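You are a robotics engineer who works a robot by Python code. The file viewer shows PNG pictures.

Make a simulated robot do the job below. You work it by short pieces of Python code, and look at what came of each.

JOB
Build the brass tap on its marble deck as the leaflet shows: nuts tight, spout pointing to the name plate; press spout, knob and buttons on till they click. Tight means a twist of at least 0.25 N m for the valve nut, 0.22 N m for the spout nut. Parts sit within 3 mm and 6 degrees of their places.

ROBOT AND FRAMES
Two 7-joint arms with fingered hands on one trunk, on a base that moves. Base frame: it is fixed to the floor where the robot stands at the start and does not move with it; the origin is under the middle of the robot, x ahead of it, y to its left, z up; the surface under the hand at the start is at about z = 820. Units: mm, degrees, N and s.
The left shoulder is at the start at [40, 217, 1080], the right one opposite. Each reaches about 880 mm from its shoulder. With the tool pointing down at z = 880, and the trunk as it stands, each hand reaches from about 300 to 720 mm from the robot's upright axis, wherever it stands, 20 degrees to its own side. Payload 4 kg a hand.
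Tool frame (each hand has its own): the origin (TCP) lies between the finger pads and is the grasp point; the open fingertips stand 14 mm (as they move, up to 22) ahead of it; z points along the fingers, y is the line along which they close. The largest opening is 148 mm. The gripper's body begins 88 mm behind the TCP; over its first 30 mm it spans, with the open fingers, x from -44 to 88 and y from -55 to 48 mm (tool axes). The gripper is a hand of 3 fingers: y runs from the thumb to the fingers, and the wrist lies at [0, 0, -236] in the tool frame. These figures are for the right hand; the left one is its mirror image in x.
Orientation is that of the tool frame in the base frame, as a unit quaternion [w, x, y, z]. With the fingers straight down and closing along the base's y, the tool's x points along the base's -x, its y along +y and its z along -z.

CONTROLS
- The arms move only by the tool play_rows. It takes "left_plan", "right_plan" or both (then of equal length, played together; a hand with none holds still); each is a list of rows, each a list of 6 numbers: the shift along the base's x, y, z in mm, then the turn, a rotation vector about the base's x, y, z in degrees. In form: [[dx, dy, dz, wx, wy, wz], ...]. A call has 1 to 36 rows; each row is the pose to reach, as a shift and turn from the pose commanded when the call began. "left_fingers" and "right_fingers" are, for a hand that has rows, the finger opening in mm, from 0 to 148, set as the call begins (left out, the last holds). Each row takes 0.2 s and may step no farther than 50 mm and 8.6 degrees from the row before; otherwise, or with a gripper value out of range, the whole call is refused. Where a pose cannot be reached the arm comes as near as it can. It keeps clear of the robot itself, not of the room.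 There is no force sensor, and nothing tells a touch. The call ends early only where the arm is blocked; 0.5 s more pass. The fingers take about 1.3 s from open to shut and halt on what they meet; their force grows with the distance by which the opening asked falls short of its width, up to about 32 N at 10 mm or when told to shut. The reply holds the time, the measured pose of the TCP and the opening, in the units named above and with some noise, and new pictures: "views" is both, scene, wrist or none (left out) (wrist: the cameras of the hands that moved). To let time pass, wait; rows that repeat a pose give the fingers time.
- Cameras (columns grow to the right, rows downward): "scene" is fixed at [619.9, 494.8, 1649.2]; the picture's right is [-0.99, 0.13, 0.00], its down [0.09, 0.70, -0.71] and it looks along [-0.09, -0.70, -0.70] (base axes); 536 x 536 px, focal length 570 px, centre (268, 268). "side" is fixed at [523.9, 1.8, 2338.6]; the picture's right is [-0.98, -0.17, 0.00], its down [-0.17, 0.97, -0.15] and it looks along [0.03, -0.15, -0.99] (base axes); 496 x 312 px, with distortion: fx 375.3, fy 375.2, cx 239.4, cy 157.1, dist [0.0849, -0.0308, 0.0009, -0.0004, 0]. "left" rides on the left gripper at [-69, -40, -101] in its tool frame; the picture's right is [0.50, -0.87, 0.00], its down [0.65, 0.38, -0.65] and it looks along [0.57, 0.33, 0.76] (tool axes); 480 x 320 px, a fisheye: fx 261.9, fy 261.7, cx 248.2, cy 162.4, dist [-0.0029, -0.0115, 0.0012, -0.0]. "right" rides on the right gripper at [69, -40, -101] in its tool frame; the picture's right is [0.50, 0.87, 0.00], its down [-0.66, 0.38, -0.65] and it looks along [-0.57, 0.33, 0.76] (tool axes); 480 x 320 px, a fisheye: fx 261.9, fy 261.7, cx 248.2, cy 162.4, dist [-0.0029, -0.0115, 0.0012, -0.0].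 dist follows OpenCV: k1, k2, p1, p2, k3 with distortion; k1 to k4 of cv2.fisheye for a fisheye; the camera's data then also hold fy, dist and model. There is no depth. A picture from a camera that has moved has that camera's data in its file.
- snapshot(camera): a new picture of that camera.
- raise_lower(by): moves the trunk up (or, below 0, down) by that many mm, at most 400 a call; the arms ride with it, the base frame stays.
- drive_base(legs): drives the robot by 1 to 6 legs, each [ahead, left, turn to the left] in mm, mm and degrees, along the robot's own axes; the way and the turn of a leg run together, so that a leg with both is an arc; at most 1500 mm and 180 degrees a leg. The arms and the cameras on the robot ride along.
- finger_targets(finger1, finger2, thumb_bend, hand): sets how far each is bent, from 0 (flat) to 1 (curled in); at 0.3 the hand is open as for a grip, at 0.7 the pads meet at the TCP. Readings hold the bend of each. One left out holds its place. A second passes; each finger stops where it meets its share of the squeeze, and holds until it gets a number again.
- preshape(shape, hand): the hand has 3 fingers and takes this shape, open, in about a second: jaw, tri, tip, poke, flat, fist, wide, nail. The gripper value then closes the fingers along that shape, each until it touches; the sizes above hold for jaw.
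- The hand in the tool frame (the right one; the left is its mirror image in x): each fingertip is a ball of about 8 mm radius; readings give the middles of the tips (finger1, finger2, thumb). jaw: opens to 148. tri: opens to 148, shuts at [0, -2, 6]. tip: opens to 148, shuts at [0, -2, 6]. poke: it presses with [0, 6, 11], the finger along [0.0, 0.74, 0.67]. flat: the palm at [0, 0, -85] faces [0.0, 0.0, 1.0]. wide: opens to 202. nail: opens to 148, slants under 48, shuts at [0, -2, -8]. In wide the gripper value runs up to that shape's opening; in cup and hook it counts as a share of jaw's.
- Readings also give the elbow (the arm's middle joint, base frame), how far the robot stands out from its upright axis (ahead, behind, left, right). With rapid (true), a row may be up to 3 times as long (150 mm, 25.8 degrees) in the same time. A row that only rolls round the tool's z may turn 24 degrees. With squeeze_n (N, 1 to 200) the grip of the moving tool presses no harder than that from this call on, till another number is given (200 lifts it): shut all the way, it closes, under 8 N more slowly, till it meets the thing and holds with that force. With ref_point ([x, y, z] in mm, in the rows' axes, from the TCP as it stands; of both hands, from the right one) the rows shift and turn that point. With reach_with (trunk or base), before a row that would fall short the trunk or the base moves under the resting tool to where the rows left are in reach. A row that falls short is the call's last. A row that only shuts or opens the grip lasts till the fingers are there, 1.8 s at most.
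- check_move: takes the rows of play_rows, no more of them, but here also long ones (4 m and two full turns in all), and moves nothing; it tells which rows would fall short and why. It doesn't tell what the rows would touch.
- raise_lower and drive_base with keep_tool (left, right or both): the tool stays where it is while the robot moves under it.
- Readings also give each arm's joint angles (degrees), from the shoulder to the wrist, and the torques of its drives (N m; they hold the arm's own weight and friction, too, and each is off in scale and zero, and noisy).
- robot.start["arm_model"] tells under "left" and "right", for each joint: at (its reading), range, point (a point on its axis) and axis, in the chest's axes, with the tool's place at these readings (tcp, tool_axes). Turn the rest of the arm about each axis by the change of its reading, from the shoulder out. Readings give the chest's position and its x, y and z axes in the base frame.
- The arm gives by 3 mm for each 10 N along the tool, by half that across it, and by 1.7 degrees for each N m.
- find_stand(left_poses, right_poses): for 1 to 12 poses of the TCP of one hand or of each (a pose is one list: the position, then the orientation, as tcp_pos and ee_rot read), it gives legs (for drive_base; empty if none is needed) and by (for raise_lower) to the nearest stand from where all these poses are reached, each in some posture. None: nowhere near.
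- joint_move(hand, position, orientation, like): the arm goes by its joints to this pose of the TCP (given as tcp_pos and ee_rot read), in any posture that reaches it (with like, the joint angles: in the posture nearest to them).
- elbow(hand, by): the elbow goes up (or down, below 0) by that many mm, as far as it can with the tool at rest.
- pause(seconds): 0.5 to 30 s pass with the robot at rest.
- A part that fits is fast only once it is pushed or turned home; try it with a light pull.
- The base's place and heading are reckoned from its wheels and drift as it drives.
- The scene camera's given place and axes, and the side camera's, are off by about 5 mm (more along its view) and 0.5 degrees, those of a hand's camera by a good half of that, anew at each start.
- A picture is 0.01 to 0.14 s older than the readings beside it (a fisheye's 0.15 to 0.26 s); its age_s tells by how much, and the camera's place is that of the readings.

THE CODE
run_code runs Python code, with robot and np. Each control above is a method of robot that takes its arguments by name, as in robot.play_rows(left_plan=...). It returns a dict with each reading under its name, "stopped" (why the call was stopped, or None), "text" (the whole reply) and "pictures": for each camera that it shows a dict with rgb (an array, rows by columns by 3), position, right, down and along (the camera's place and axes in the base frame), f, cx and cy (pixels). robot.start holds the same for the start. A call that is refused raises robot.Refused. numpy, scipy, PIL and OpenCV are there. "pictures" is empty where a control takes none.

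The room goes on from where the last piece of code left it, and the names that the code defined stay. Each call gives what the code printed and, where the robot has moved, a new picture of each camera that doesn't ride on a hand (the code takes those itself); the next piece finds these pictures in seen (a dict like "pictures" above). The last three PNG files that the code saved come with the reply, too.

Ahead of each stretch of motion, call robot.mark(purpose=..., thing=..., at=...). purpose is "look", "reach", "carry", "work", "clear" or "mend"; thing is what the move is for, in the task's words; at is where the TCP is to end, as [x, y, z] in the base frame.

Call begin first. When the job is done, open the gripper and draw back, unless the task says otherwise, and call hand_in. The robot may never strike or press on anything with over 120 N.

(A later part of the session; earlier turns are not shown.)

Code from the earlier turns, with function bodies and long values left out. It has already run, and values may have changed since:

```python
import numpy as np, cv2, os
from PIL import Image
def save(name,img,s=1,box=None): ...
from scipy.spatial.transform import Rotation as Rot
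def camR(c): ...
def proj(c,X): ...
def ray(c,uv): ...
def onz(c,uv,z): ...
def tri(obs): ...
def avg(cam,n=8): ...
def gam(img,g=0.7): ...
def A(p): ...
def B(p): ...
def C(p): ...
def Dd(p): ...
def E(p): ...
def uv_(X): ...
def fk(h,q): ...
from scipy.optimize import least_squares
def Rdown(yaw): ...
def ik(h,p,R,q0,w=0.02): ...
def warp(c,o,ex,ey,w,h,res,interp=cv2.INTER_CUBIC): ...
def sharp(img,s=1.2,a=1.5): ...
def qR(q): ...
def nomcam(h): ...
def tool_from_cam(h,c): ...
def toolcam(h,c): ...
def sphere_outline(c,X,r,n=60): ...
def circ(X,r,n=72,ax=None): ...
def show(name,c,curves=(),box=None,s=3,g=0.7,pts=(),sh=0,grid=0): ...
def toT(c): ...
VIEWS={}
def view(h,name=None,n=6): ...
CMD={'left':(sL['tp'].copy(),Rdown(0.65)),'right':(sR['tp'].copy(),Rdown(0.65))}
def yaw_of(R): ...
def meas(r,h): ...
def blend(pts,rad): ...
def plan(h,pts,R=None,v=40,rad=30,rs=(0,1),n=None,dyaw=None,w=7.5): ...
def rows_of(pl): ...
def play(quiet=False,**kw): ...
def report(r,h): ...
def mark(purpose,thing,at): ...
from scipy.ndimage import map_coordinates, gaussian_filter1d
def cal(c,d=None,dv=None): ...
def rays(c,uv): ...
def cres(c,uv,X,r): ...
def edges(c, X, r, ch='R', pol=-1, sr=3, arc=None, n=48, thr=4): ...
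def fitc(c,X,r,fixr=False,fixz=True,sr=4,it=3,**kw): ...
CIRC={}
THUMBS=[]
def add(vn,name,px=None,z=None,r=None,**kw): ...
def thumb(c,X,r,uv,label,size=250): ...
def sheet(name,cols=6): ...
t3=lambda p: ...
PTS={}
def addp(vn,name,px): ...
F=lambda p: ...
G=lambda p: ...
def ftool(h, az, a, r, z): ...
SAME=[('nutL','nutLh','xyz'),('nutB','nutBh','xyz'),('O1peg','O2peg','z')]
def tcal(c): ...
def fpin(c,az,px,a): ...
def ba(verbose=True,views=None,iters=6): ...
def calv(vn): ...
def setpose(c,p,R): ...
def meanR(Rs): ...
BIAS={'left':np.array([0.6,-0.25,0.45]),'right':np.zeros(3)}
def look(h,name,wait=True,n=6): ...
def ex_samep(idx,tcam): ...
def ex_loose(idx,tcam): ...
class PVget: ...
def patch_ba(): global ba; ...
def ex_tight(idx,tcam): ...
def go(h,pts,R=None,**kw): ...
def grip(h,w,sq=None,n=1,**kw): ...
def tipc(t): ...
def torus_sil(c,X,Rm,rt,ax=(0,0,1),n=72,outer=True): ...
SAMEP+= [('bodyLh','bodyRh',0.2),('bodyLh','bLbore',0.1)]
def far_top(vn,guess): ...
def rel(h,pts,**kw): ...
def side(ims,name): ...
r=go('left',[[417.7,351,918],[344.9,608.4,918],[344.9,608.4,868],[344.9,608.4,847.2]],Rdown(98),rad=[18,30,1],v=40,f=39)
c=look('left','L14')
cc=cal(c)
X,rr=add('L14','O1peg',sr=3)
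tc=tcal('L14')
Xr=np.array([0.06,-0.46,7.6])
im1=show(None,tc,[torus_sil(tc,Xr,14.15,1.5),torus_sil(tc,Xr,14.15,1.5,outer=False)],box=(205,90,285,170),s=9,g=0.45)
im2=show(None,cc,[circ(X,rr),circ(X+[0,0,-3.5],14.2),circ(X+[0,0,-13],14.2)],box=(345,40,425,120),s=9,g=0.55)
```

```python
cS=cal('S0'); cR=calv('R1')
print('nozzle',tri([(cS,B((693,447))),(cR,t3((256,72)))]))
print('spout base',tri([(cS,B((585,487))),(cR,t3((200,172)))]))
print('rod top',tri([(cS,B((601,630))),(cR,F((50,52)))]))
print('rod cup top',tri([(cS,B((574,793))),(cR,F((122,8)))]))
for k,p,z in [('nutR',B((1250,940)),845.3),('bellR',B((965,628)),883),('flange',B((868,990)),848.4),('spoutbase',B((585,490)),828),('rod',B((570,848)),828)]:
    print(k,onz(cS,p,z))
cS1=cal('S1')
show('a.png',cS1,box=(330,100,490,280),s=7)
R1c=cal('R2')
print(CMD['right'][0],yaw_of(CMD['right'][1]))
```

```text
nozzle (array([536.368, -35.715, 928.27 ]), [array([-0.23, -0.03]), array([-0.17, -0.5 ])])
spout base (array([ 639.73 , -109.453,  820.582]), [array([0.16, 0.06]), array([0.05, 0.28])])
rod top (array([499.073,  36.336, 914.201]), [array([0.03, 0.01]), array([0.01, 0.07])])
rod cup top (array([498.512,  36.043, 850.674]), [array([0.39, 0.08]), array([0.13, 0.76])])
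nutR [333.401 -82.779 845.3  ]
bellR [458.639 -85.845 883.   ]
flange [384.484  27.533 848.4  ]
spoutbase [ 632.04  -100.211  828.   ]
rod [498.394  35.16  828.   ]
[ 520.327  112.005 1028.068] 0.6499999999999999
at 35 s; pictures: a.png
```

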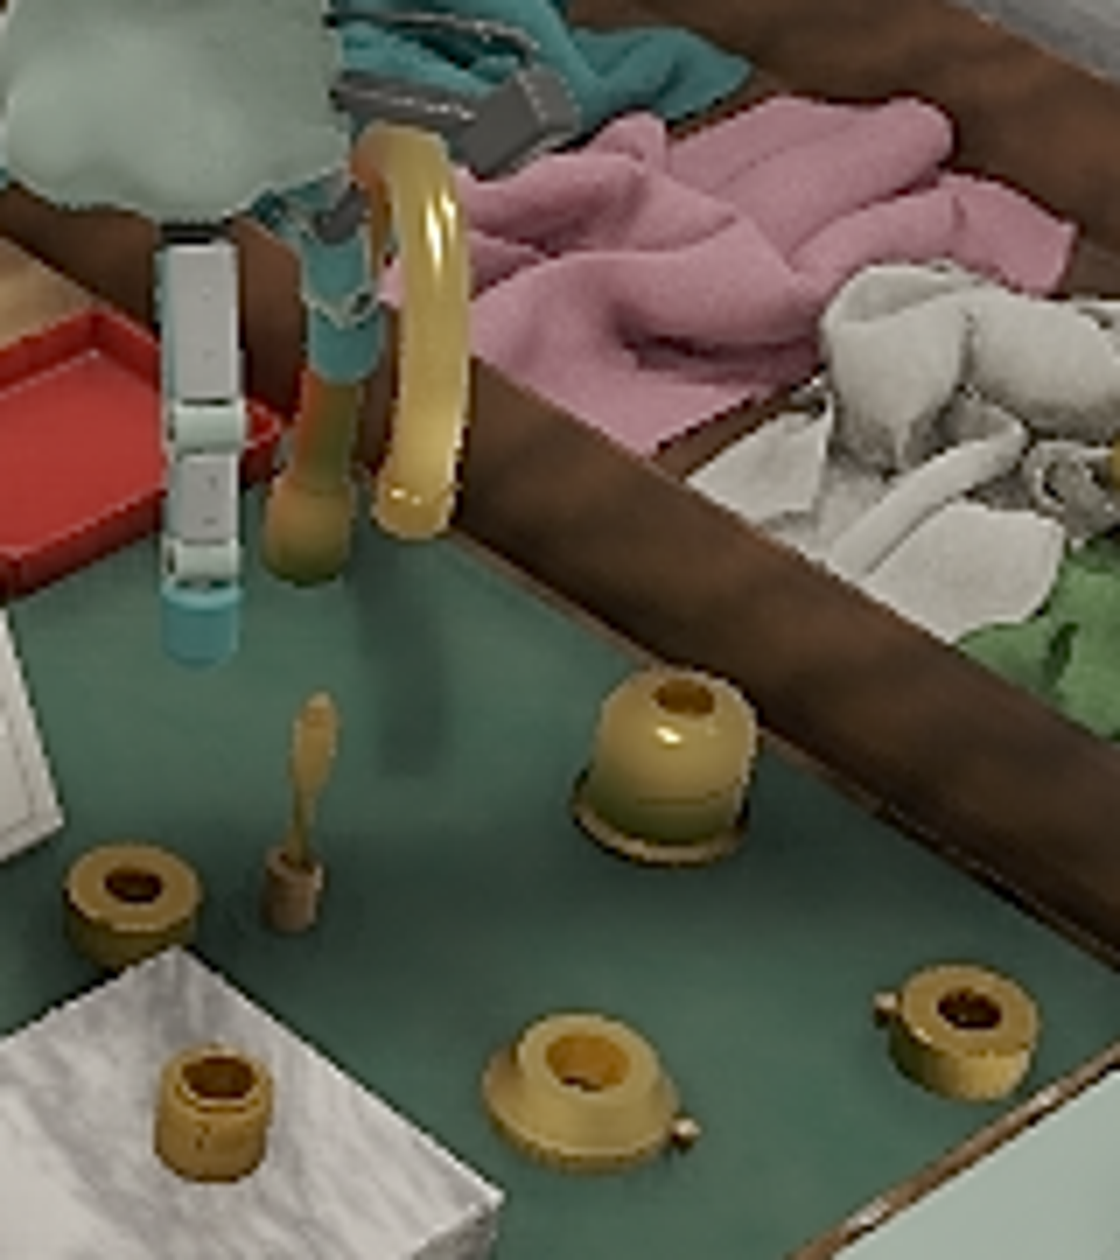

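```python
plL=[(np.array([0.4,0,-1.0]),np.zeros(3))]
plR=plan('right',[[420,70,1015],[333.4,-82.8,950]],Rdown(60),rad=80)
print(len(plR))
r=play(left=plL,right=plR,left_fingers=27,right_fingers=62,squeeze_n=1.5); print(tipc(r['left_fingertips']))
c=look('left','L15',wait=False); tc=tcal(c); Xr=np.array([0.3,0.5,7.2])
show('a.png',tc,[torus_sil(tc,Xr,14.15,1.5),torus_sil(tc,Xr,14.15,1.5,outer=False)],box=(185,75,305,195),s=7,g=0.45)
```

```text
10
t=38.6 left p=[344.3 609.5 844.7] err=[-0.7  0.2 -0.4] yaw=98.1 rerr=[-0.18 -0.32  0.06] w=30.2 q=[77.3, 74.5, -74.0, 137.1, -128.6, 116.3, 30.8]
   tips=[[-19.2, 9.9, 5.8], [19.9, 11.5, 5.6], [-0.3, -22.0, 5.6]] tq=[8.58, 2.64, 6.75, 0.22, 0.02, 0.31, 0.19]
t=38.6 right p=[330.4 -84.  951.2] err=[-3.  -1.2  1.2] yaw=59.9 rerr=[-0.08  0.31 -0.09] w=62.3 q=[117.5, 79.6, -95.3, 133.6, -116.9, 128.1, 40.7]
   tips=[[33.0, 19.9, 5.9], [-34.2, 19.9, 6.3], [0.3, -39.5, 5.8]] tq=[7.67, -5.42, 5.05, -2.31, -0.03, -0.03, -0.07]
(array([0.78 , 0.189, 5.667]), np.float64(14.21512468967137))
L15 tcp [344.35 608.45 846.14] err [-0.65 -0.85  1.04] rerr [-0.21 -0.28  0.11] read-cam [-0.89  1.72 -2.14] w 30.2
at 39 s; pictures: scene, side, a.png
```

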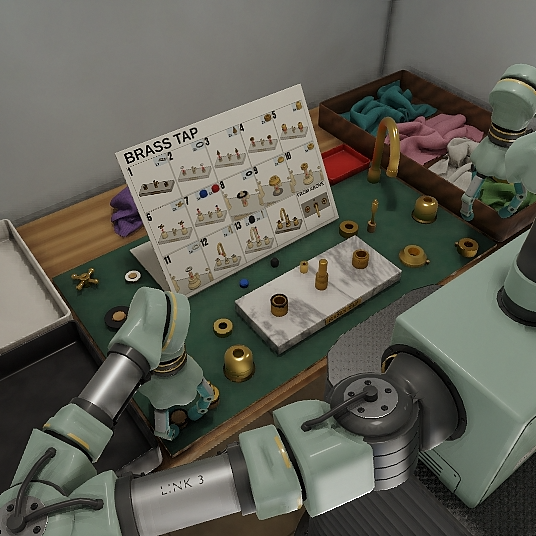

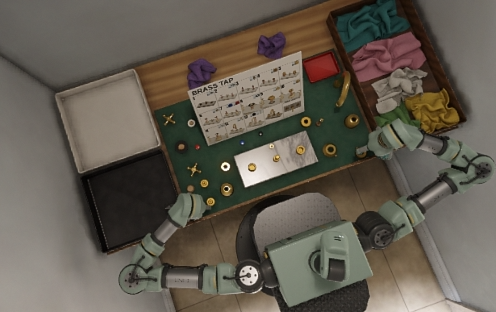

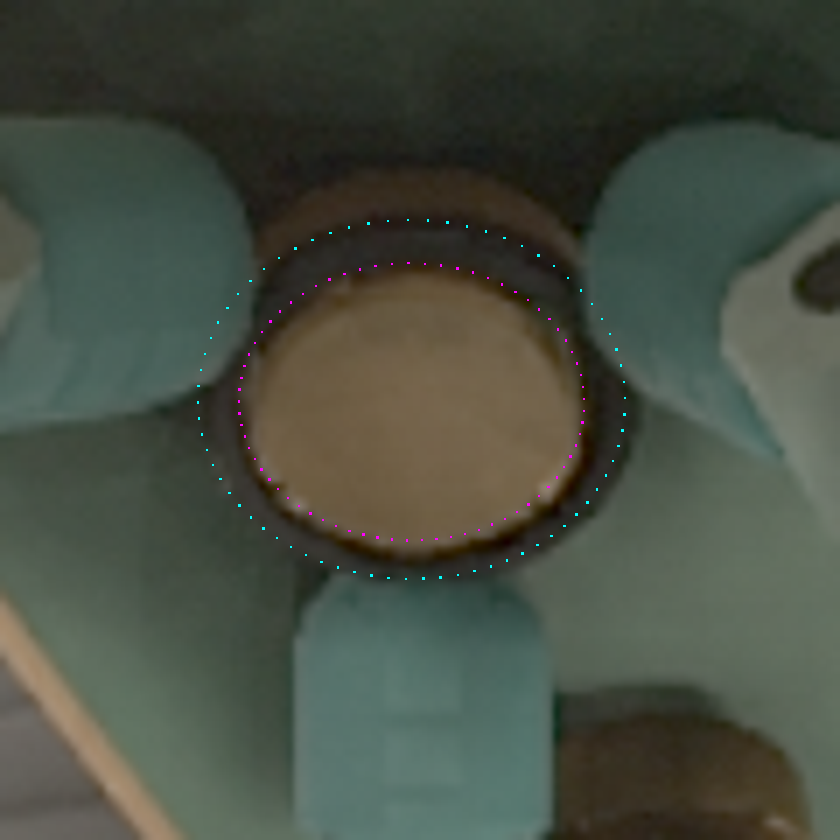

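```python
c=look('right','R3',wait=False,n=10); cc=cal(c)
show('a.png',cc,[],pts=[PTS[k] for k in ['bodyRh','bodyLh','risertop','guideh','flangeh','deckBR','deckFL']],g=0.6)
show('b.png',cc,[],box=(200,40,300,130),s=10,g=0.6,sh=1)
```

```text
R3 tcp [331.57 -82.83 951.33] err [-1.83 -0.03  1.33] rerr [-0.05  0.31 -0.08] read-cam [ 1.65 -0.37  0.11] w 62.3
at 39 s; pictures: a.png, b.png
```

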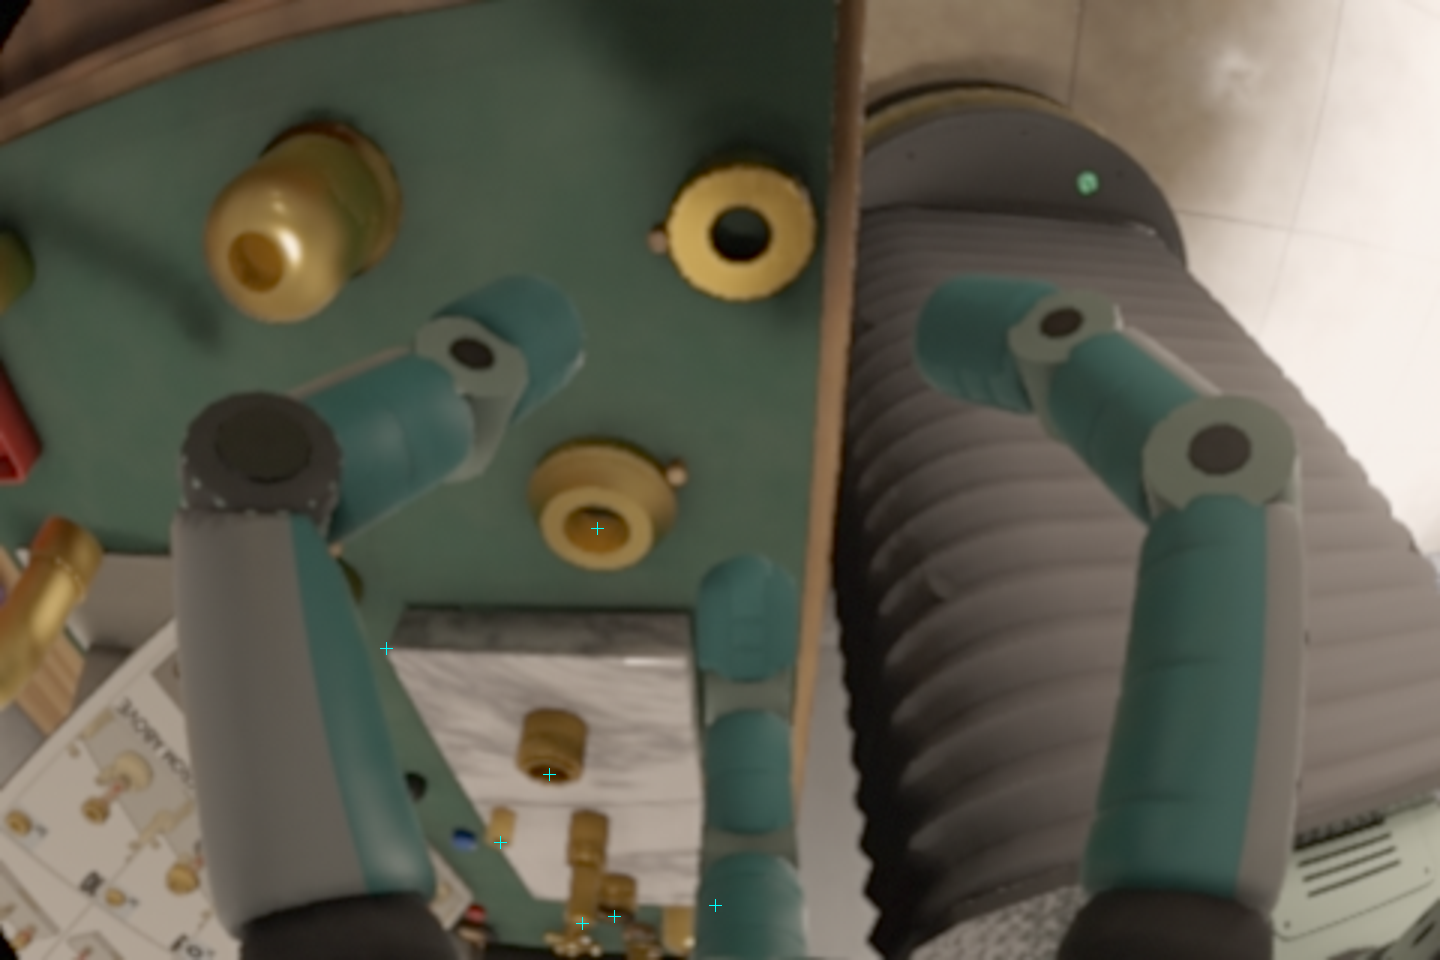

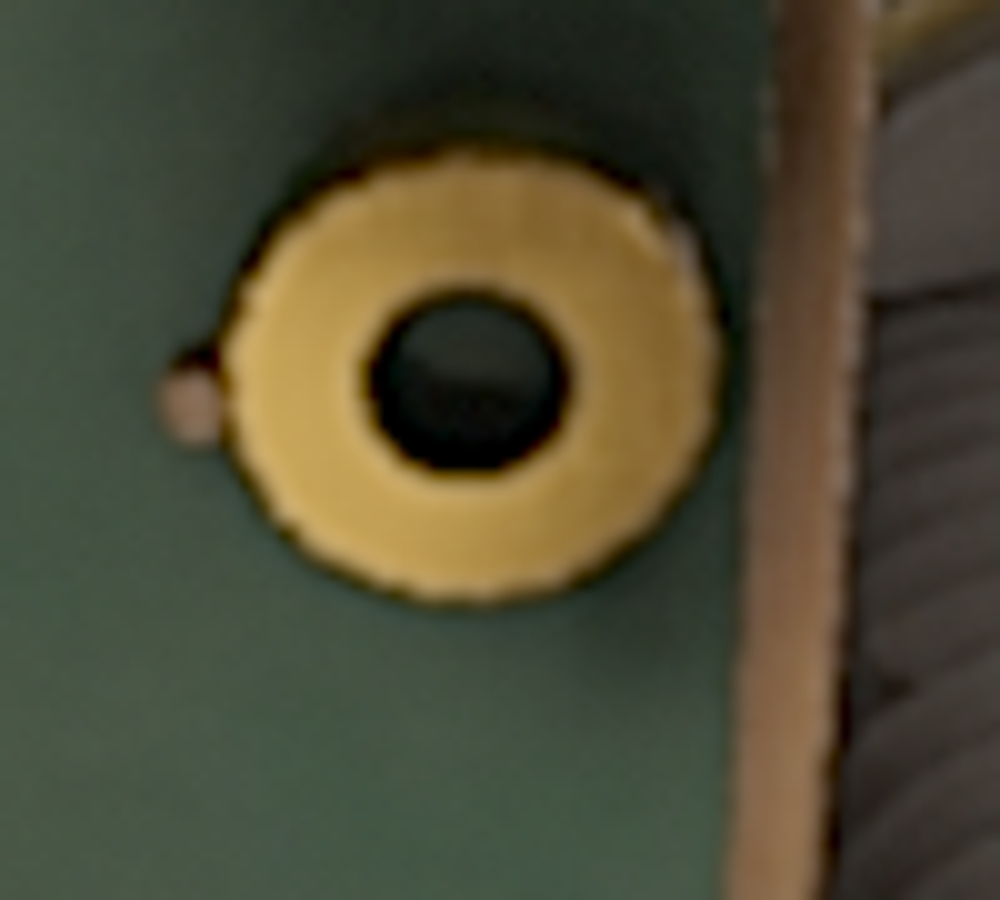

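```python
RB={'left':np.array([0.,0.5,0]),'right':np.array([-1.4,-0.7,-0.2])}
add('R3','nutR',t3((741,233)),845.3,20.3,sr=3); add('R3','nutRh',t3((741,233)),845.3,8.8,pol=1,sr=3)
add('R3','flt',t3((597,529)),848.4,20,arc=(100,260),sr=3); add('R3','flh',t3((597,529)),848.4,11.5,pol=1,ch='G',sr=3)
add('S1','nutR',(330+966/7,100+1012/7),arc=(60,300),sr=2); add('S1','nutRh',(330+968/7,100+1010/7),pol=1,sr=2); add('S1','flh',(330+586/7,100+1061/7),pol=1,ch='B',sr=2)
SAME+=[('nutR','nutRh','xyz'),('flt','flh','xyz')]
sheet('a.png')
ims=[show(None,cc,box=b,s=10,g=0.6,sh=1) for b in [(115,190,215,290),(150,255,230,320)]]
side(ims,'b.png')
```

```text
R3 nutR [332.15 -79.75 845.3 ] 20.11 46 0.36
R3 nutRh [332.55 -79.66 845.3 ] 8.95 48 0.09
R3 flt [384.57  29.83 848.4 ] 20.17 21 0.06
R3 flh [384.62  29.85 848.4 ] 12.21 48 0.11
S1 nutR [332.88 -82.27 845.3 ] 19.95 31 0.2
S1 nutRh [333.2 -82.4 845.3] 8.88 48 0.1
S1 flh [384.18  27.93 848.4 ] 12.22 48 0.13
at 39 s; pictures: a.png, b.png
```

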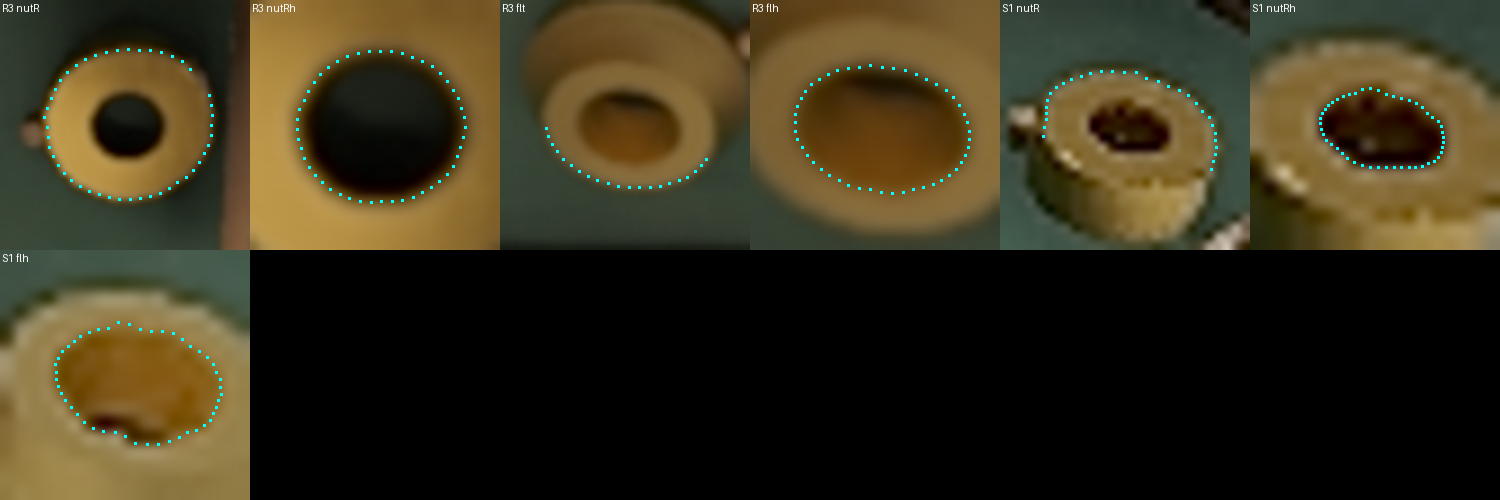

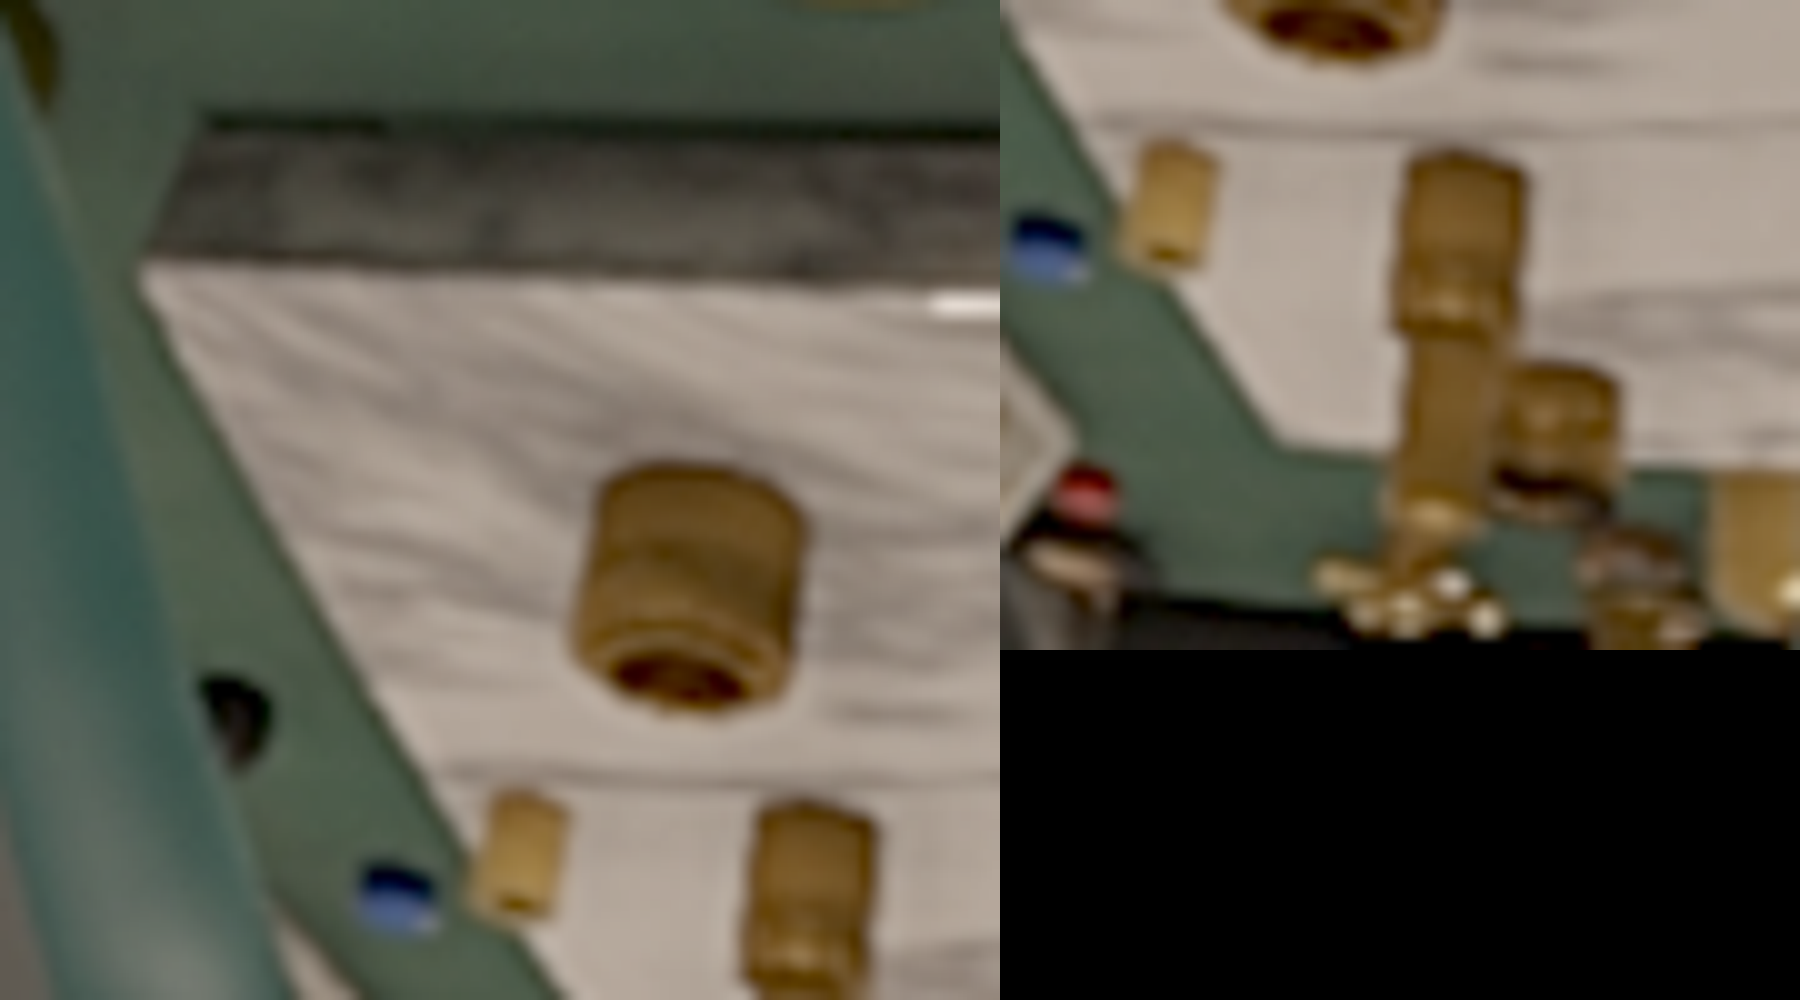

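```python
addp('R3','bodyRh',(115+681/10,190+680/10)); addp('R3','deckBR',(115+138/10,190+275/10)); addp('R3','guideh',(150+163/10,255+257/10)); addp('R3','bluec',(150+46/10,255+264/10)); addp('R3','leafBL',(150+80/10,255+442/10))
addp('R3','flangeh',proj(cal('R3'),CIRC['flh'][:3])); SAMEP+=[('nutR','nutB',0.3)]
ba(verbose=['O1peg','O2peg','v1fl','v1top','v2top','bLbore','bLsh','bodyRh','risertop','guideh','nutR','nutB','flh','deckBR','deckFL','L14','L13','R3','R1'])
```

```text
left [ 1.73  4.76  0.72  0.14 -0.06 -0.3 ] [0.34 0.55 0.72 0.08 0.1  0.09]
right [-1.27 -0.5   0.32 -0.33 -0.32 -0.06] [0.47 0.62 0.79 0.13 0.14 0.12]
scene [ 8.78 -2.23 -1.69 -0.04  0.79  0.39] [2.42 3.03 1.53 0.16 0.12 0.08]
O1peg [423.07 609.41 842.15  11.76] [0.31 0.29 0.89 0.04]
O2peg [345.43 608.66 842.03  11.8 ] [0.38 0.31 0.89 0.05]
bLbore [417.01 350.89 883.97   9.53] [0.35 0.45 0.97 0.07]
bLsh [416.82 350.97 881.78  15.92] [0.36 0.47 1.07 0.14]
flh [383.77  29.   849.5   12.16] [0.46 0.61 0.98 0.12]
nutB [524.18  80.12 846.85  20.16] [0.51 0.47 1.15 0.12]
nutR [331.89 -80.37 846.98  19.89] [0.5  0.6  1.13 0.12]
v1fl [423.42 549.53 853.46  15.31] [0.3  0.28 0.91 0.09]
bodyRh [418.78 148.64 883.96] [0.63 1.06 0.97]
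deckBR [488.13  96.45 856.74] [0.65 0.67 1.09]
deckFL [352.48 402.65 856.68] [0.62 0.56 1.07]
guideh [469.84 250.21 876.62] [0.51 0.65 1.  ]
risertop [417.39 249.43 922.74] [0.48 0.68 0.96]
v1top [423.78 548.87 883.54] [0.41 0.42 1.02]
v2top [346.6  548.7  883.54] [0.74 0.52 1.02]
dv L13 [ 0.24  0.19  0.12  0.    0.01 -0.01]
dv L14 [-0.38 -0.21 -0.33 -0.01 -0.04 -0.02]
dv R1 [-0.44  0.14 -0.13 -0.01 -0.06 -0.01]
dv R3 [-0.02 -0.12 -0.1  -0.01 -0.   -0.03]
pins [ 10.   77.2 -18.7  10.9  65.5 -50.2] cost 359.4
big ('L1', 'leafBL') [-2.2 -0.5]
big ('tip', 'right', 0) [2.2]
big ('tip', 'left', 0) [2.2]
big ('tip', 'left', 2) [1.6]
big ('same', 'nutL', 'nutLh') [ 0.9  1.4 -2.5]
at 39 s; pictures: none, as the robot has not moved
```

```python
def plan(h,pts,R=None,v=42,rad=30,rs=(0,1),dyaw=None,w=8.0,v0=14,v1=8,k=0.7,n=None):
    p0,R0=CMD[h]; path=blend([p0]+list(pts),rad)
    s=np.r_[0,np.cumsum(np.linalg.norm(np.diff(path,axis=0),axis=1))]; Lp=max(s[-1],1e-6)
    if dyaw is not None: rv=np.array([0,0,np.radians(dyaw)])
    else: rv=np.zeros(3) if R is None else Rot.from_matrix(R@R0.T).as_rotvec()
    ang=np.degrees(np.linalg.norm(rv))
    ss=np.linspace(0,Lp,800); sp=np.minimum(v,np.minimum(min(v0,v)*0.7+k*ss,min(v1,v)*0.7+k*(Lp-ss)))
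    if ang>0:
        inr=(ss>=rs[0]*Lp)&(ss<=rs[1]*Lp); sp=np.where(inr,np.minimum(sp,w*Lp*(rs[1]-rs[0])/ang),sp)
    tt=np.r_[0,np.cumsum(np.diff(ss)/((sp[1:]+sp[:-1])/2))]; N=max(n or 1,int(np.ceil(tt[-1]-1e-6)))
    sk=np.interp(np.arange(N+1)/N*tt[-1],tt,ss); g=np.clip((sk/Lp-rs[0])/(rs[1]-rs[0]),0,1)
    P=np.stack([np.interp(sk,s,path[:,j]) for j in range(3)],1)
    return [(P[i]-p0,rv*g[i]) for i in range(1,N+1)]
def go(h,pts,R=None,**kw):
    pk={k:kw.pop(k) for k in ['v','rad','rs','n','dyaw','w','v0','v1','k'] if k in kw}
    if 'f' in kw: kw[h+'_fingers']=kw.pop('f')
    pts=np.atleast_2d(np.array(pts,float))-BIAS[h]
    return play(**{h:plan(h,pts,R,**pk)},**kw)
def here(h): return CMD[h][0]+BIAS[h]
mark('carry','second valve seal ring',[419.6,149.2,891.5])
p=here('left')
r=go('left',[[p[0],p[1],925],[402,300,952],[419.6,149.2,952],[419.6,149.2,897.3]],Rdown(100),rad=[30,60,30],v=36,v0=4,k=0.55); print(tipc(r['left_fingertips']))
c=look('left','L16'); tc=tcal(c); cc=cal(c)
X=np.array([0.5,0.9,7.2]); Xw=c['tp']+c['tR']@X; Bc=PTS['bodyRh']
show('a.png',cc,[circ(Bc,9.55),circ(Bc+[0,0,-2.2],15.7),torus_sil(cc,Xw,14.15,1.5),torus_sil(cc,Xw,14.15,1.5,outer=False)],box=(185,65,305,185),s=10,g=0.5)
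```

```text
t=43.5 left p=[419.4 151.6 897. ] err=[0.1 1.5 0.8] yaw=100.0 rerr=[ 0.11 -0.02  0.02] w=30.1 q=[88.9, -6.6, -78.0, 92.0, -136.7, 127.9, 62.0]
   tips=[[-19.2, 9.9, 5.8], [19.9, 11.5, 5.6], [-0.3, -22.0, 5.6]] tq=[16.94, 0.62, 7.87, -0.03, -0.04, 0.08, 0.14]
(array([0.78 , 0.189, 5.667]), np.float64(14.21512468967137))
L16 tcp [420.09 149.62 896.67] err [ 0.79 -0.48  0.47] rerr [ 0.04 -0.02  0.02] read-cam [-0.4   0.06  0.05] w 30.1
at 44 s; pictures: scene, side, a.png
```

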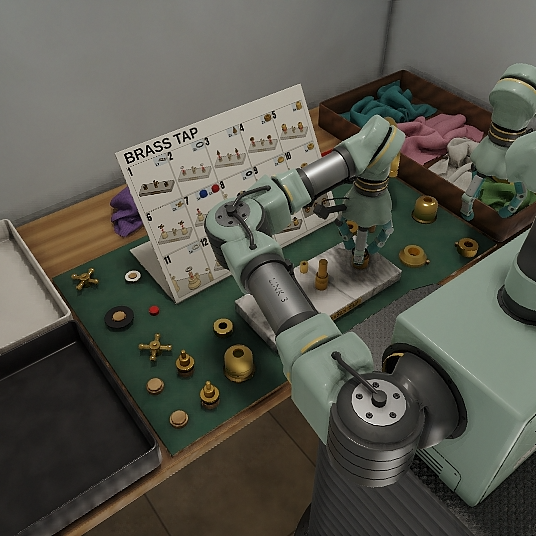

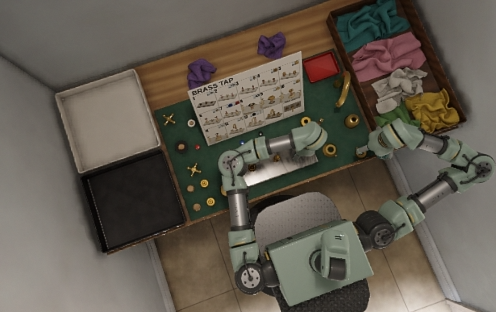

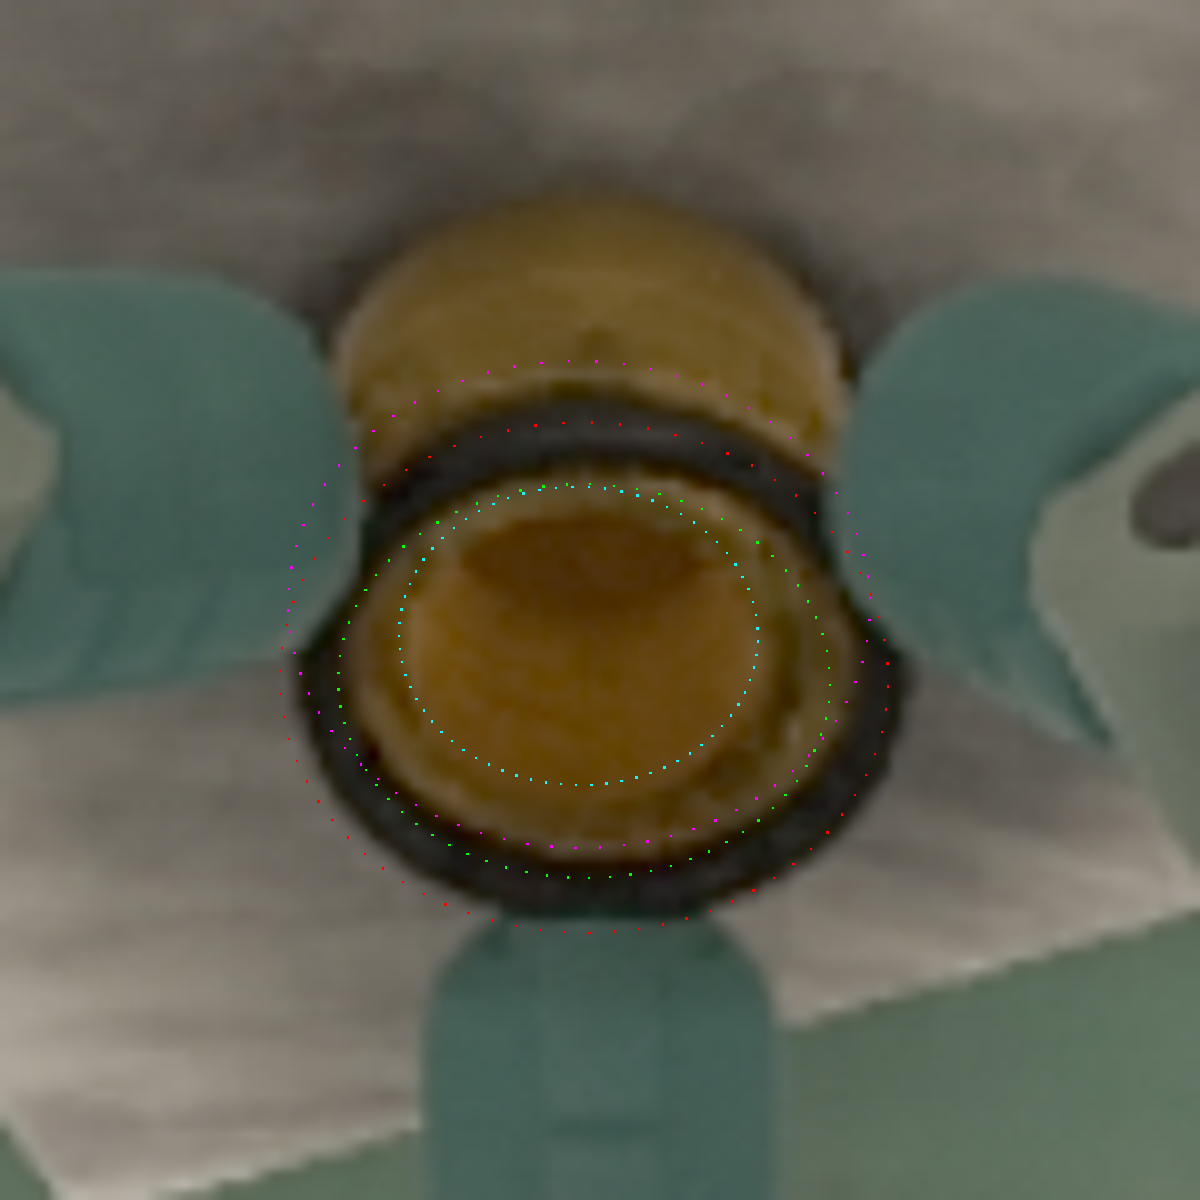

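```python
def sil_fit(c,X,r,ch='R',pol=-1,arc=None,sr=3,fixz=True,fixr=True):
    return fitc(c,X,r,fixr=fixr,fixz=fixz,sr=sr,ch=ch,pol=pol,arc=arc)
def ringfit(vn,X0,Rm=14.15,rt=1.55,arcs_out=((-40,40),(95,160),(200,265)),arcs_in=((-180,180),),zs=None):
    c=cal(vn); X=np.array(X0,float); img=c['rgb']@np.array([.6,.4,0])
    a0=np.arctan2(*(c['position']-X)[1::-1])
    for it in range(4):
        pts=[]
        for outer,arcs in [(True,arcs_out),(False,arcs_in)]:
            P=torus_sil(c,X,Rm,rt,n=73,outer=outer)[:-1]; Pc=circ(X,Rm,73,ax=(0,0,1))[:-1]
            th=np.degrees(np.arctan2(*(Pc-X).T[1::-1])-a0); a=proj(c,P); nn=a-proj(c,Pc); nn/=np.linalg.norm(nn,axis=1,keepdims=True)
            for i in range(72):
                if not any((th[i]-lo)%360<=hi-lo for lo,hi in arcs): continue
                s=np.arange(-5,5,0.1); p=a[i]+s[:,None]*nn[i]-0.5
                g=gaussian_filter1d(map_coordinates(img,[p[:,1],p[:,0]],order=1),6,order=1)*10
                m=np.abs(s)<(3 if it==0 else 1.5); j=np.argmax(np.where(m,g,-9))
                if g[j]>3: pts.append((outer,i,a[i]+s[j]*nn[i],nn[i]))
        def f(x):
            So={o:proj(c,torus_sil(c,x[:3],Rm,x[3],n=73,outer=o)) for o in (True,False)}
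            return np.r_[[(uv-So[o][i])@n_ for o,i,uv,n_ in pts],0 if zs is None else (x[2]-X0[2])/zs]
        s=least_squares(f,np.r_[X,rt],loss='soft_l1',f_scale=0.3); X=s.x[:3]; rt=s.x[3]
    return X,rt,len(pts),np.std(s.fun)
for vn in ['L11','L16']:
    c=VIEWS[vn]; X0=c['tp']+c['tR']@np.array([0.2,0.3,7.3]); X,rt,n_,e=ringfit(vn,X0); print(vn,X,rt,n_,e,c['tR'].T@(X-c['tp']))
cc=cal('L16')
for vn,B0 in [('L7',CIRC['bLbore'][:3]),('L11',CIRC['bLbore'][:3]),('L13',CIRC['bLbore'][:3]),('L16',PTS['bodyRh']+[0,-1.5,0])]:
    X,r_,uv,e=fitc(cal(vn),[B0[0],B0[1],856.7],15.5,fixr=True,ch='RB',arc=(-70,70),sr=3); print(vn,'base',X,len(uv),e); thumb(cal(vn),X,15.5,uv,vn)
sheet('b.png')
cr=look('right','R4',wait=False,n=10); show('a.png',cal(cr),box=(140,215,230,295),s=11,g=0.6,sh=1,curves=[circ(PTS['bodyRh'],11.8)])
```

```text
L11 [418.096 351.367 893.024] 1.7985983515017 103 0.46656485909658896 [-1.525 -0.554  4.024]
L16 [420.855 150.599 890.922] 1.8507847137682076 114 0.4990880037841682 [-0.827 -0.923  5.746]
L7 base [416.011 350.401 856.7  ] 19 0.1451182830640987
L11 base [417.165 349.996 856.7  ] 19 0.1299792657615825
L13 base [416.539 350.44  856.7  ] 19 0.17631553615356177
L16 base [418.269 147.077 856.7  ] 19 0.28511456387205825
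R4 tcp [332.74 -84.31 950.86] err [-0.66 -1.51  0.86] rerr [ 0.06  0.24 -0.06] read-cam [ 0.69 -0.99 -1.94] w 62.3
at 44 s; pictures: b.png, a.png
```

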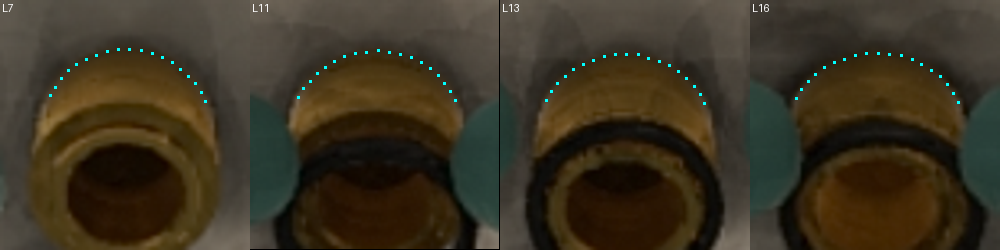

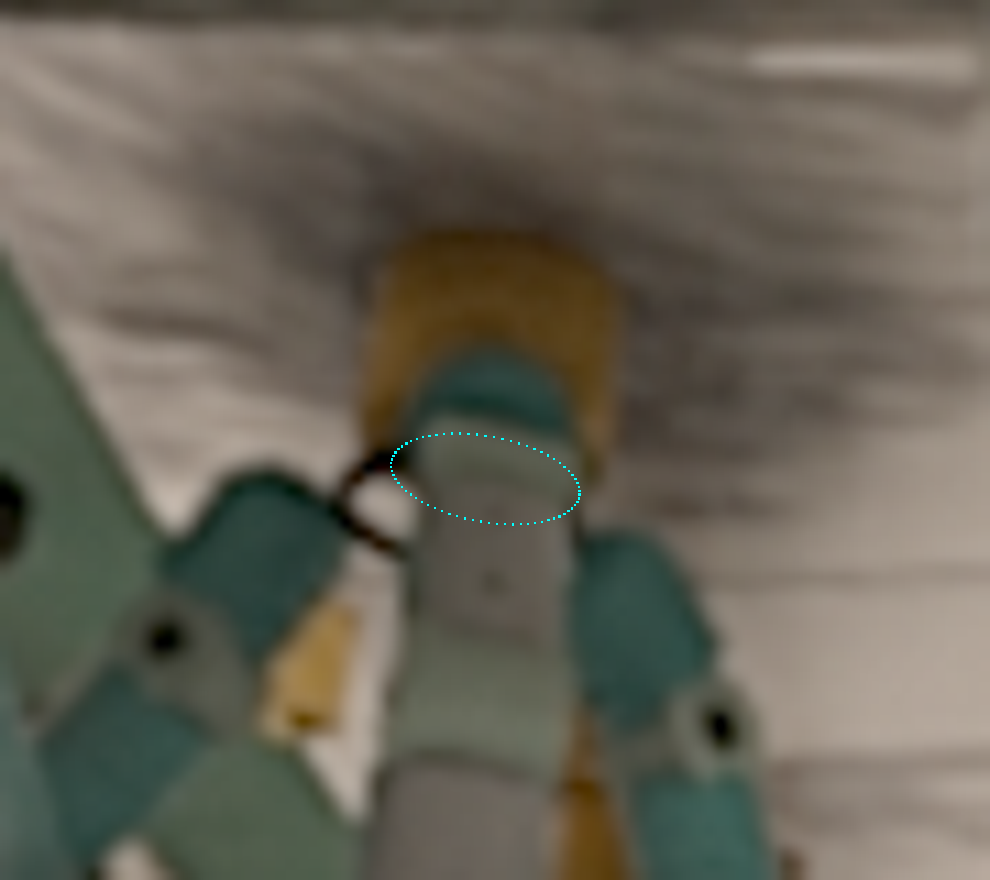

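```python
r=rel('left',[[-2.15,-2.4,-1],[-2.15,-2.4,-5.4]],v=3,rad=1); print(tipc(r['left_fingertips']))
c=look('left','L17'); im2=show(None,c,box=(195,75,295,175),s=7,g=0.5); im1=show(None,VIEWS['L12'],box=(195,75,295,175),s=7,g=0.5)
side([im1,im2],'a.png')
```

```text
t=44.9 left p=[416.4 147.8 890.6] err=[-0.8  0.1 -0.2] yaw=100.0 rerr=[ 0.11 -0.02  0.02] w=30.1 q=[88.4, -7.1, -78.3, 91.7, -137.0, 127.5, 62.5]
   tips=[[-19.2, 9.9, 5.8], [19.6, 11.5, 5.3], [-0.3, -22.0, 5.6]] tq=[16.68, -0.64, 7.64, 0.18, -0.11, -0.02, 0.22]
(array([0.637, 0.104, 5.567]), np.float64(14.123871010747674))
L17 tcp [417.89 146.1  891.16] err [ 0.74 -1.6   0.36] rerr [0.11 0.05 0.01] read-cam [-2.14  1.53 -1.43] w 31.1
at 45 s; pictures: scene, side, a.png
```

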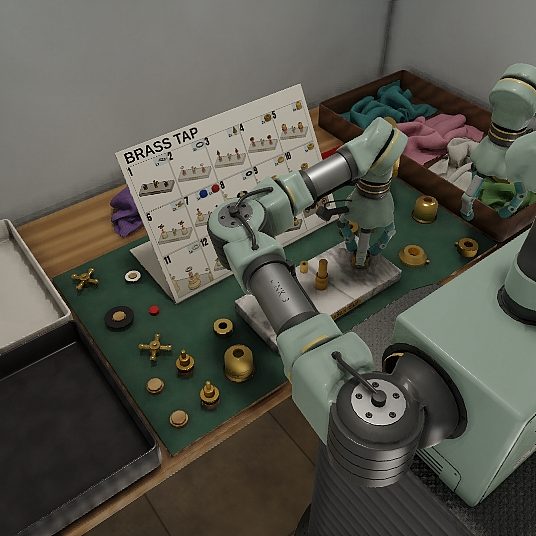

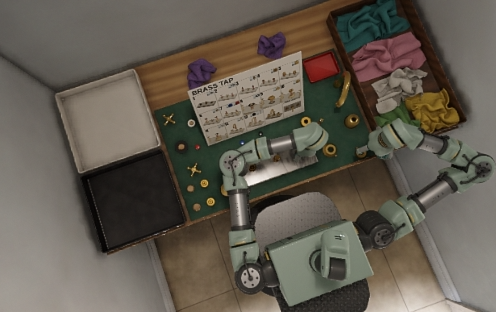

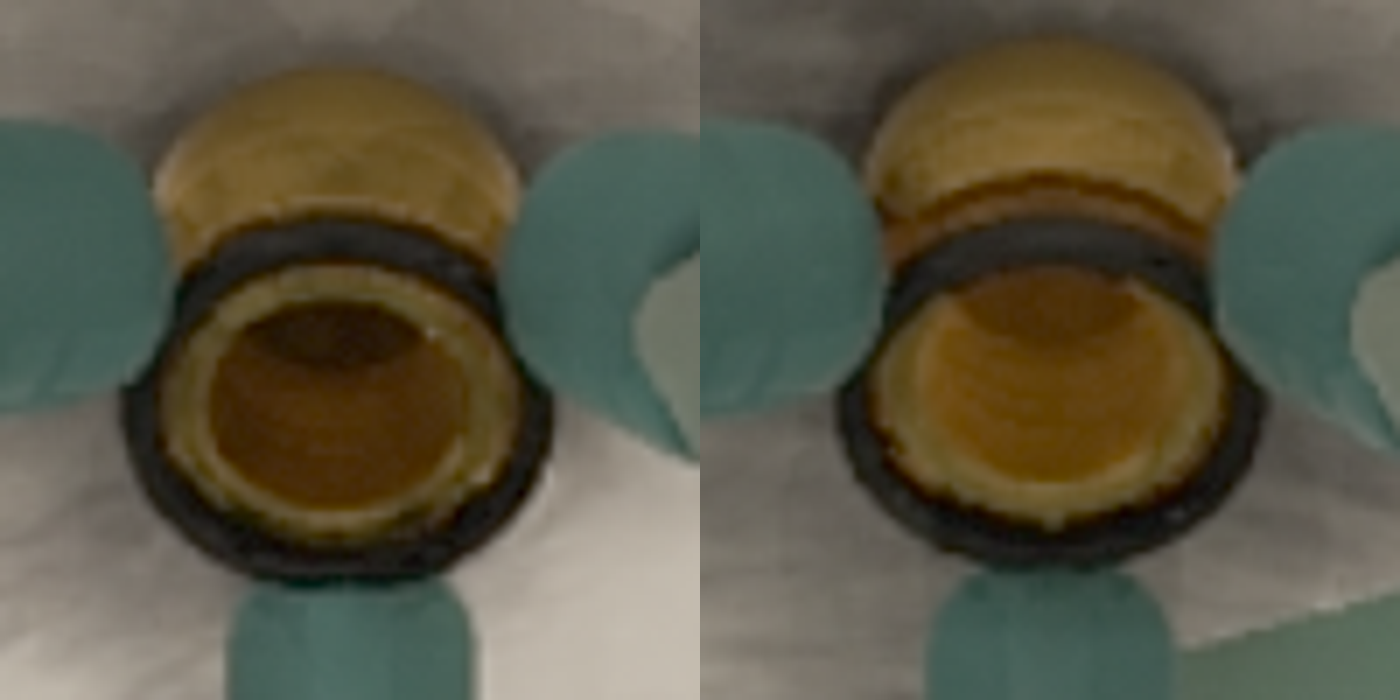

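```python
def base_tool(vn,B0,z=856.7,r=15.5,arc=(-70,70)):
    c=VIEWS[vn]; X,r_,uv,e=fitc(cal(vn),[B0[0],B0[1],z],r,fixr=True,ch='RB',arc=arc,sr=4); return X-c['tp']
for vn,B0 in [('L11',(417,350.5)),('L12',(417,350.5)),('L13',(417,350.5)),('L16',(418.3,147)),('L17',(418.3,147))]:
    print(vn,base_tool(vn,B0),VIEWS[vn]['raw'][4],VIEWS[vn]['raw'][0],VIEWS[vn]['raw'][2])
def regist(v1,v2,boxes,z):
    # image shift of flat patches, as mm on the plane z
    a=np.float32(VIEWS[v1]['rgb'].mean(2)); b=np.float32(VIEWS[v2]['rgb'].mean(2))
    for x0,y0,x1,y1 in boxes:
        win=cv2.createHanningWindow((x1-x0,y1-y0),cv2.CV_32F); s,q=cv2.phaseCorrelate(a[y0:y1,x0:x1].copy(),b[y0:y1,x0:x1].copy(),win)
        m=np.array([(x0+x1)/2,(y0+y1)/2]); print(np.round(s,2),round(q,2),onz(cal(v2),m+s,z)-onz(cal(v1),m,z))
show('a.png',cal('L17'),g=0.6)
```

```text
L11 [ -0.642   0.223 -40.353] [417.5 351.7 895.7] [418.024 348.932 896.455] [417.491 351.055 897.95 ]
L12 [ -1.099  -0.381 -34.439] [417.7  352.15 889.9 ] [417.916 350.421 890.998] [416.97  351.353 891.35 ]
L13 [ -1.233  -0.451 -34.333] [417.7  352.15 889.9 ] [418.148 350.542 890.888] [417.156 351.477 891.25 ]
L16 [ -1.82   -2.548 -39.967] [419.3 150.1 896.2] [420.249 149.595 896.645] [419.846 149.656 896.7  ]
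L17 [  0.773   1.73  -34.456] [417.15 147.7  890.8 ] [418.744 145.489 891.727] [416.609 147.015 890.3  ]
at 45 s; pictures: a.png
```

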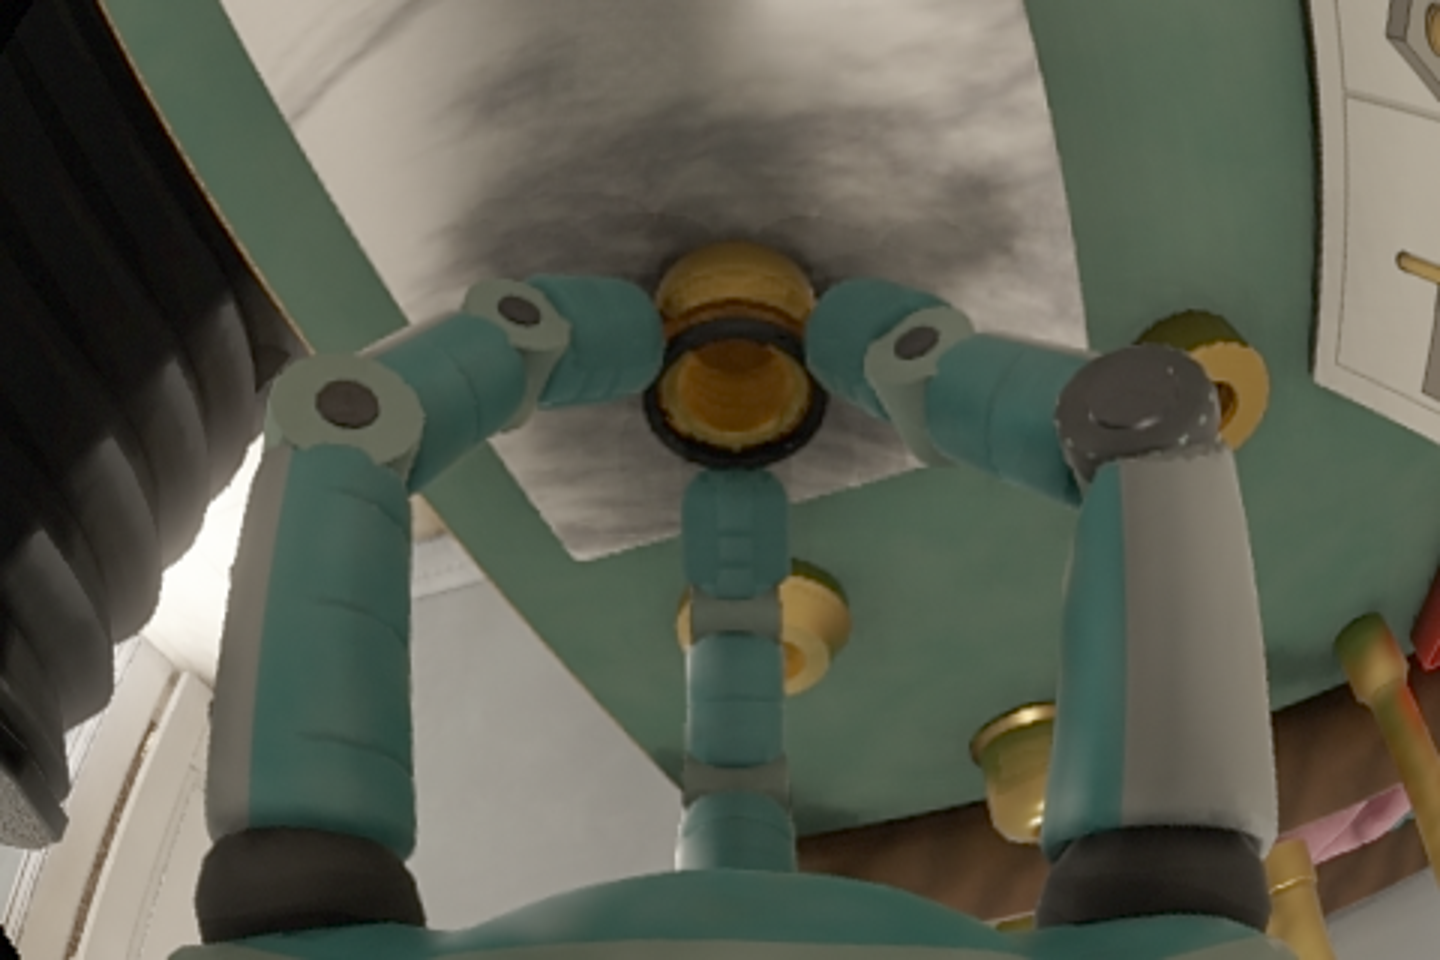

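```python
r=rel('left',[[0.35,1.1,-0.4]],v=3,n=2); print(tipc(r['left_fingertips']))
c=look('left','L18'); im2=show(None,c,box=(195,75,295,175),s=7,g=0.5)
print(base_tool('L18',(418.3,147)))
side([im1,im2],'a.png')
```

```text
t=46.9 left p=[418.9 148.7 891.6] err=[ 1.4 -0.1  1.2] yaw=100.0 rerr=[ 0.11 -0.02  0.02] w=31.0 q=[88.2, -6.9, -78.4, 92.0, -137.0, 127.5, 62.5]
   tips=[[-19.3, 11.4, 4.7], [19.6, 10.8, 5.1], [-0.3, -22.0, 5.6]] tq=[17.88, 0.18, 8.21, 0.48, 0.0, 0.19, 0.22]
(array([-0.017,  0.265,  5.133]), np.float64(14.26690883634522))
L18 tcp [418.46 147.26 892.15] err [ 0.96 -1.54  1.75] rerr [ 0.08 -0.    0.02] read-cam [-0.81  1.55  0.25] w 31.0
[  0.802  -0.558 -35.447]
at 47 s; pictures: scene, side, a.png
```

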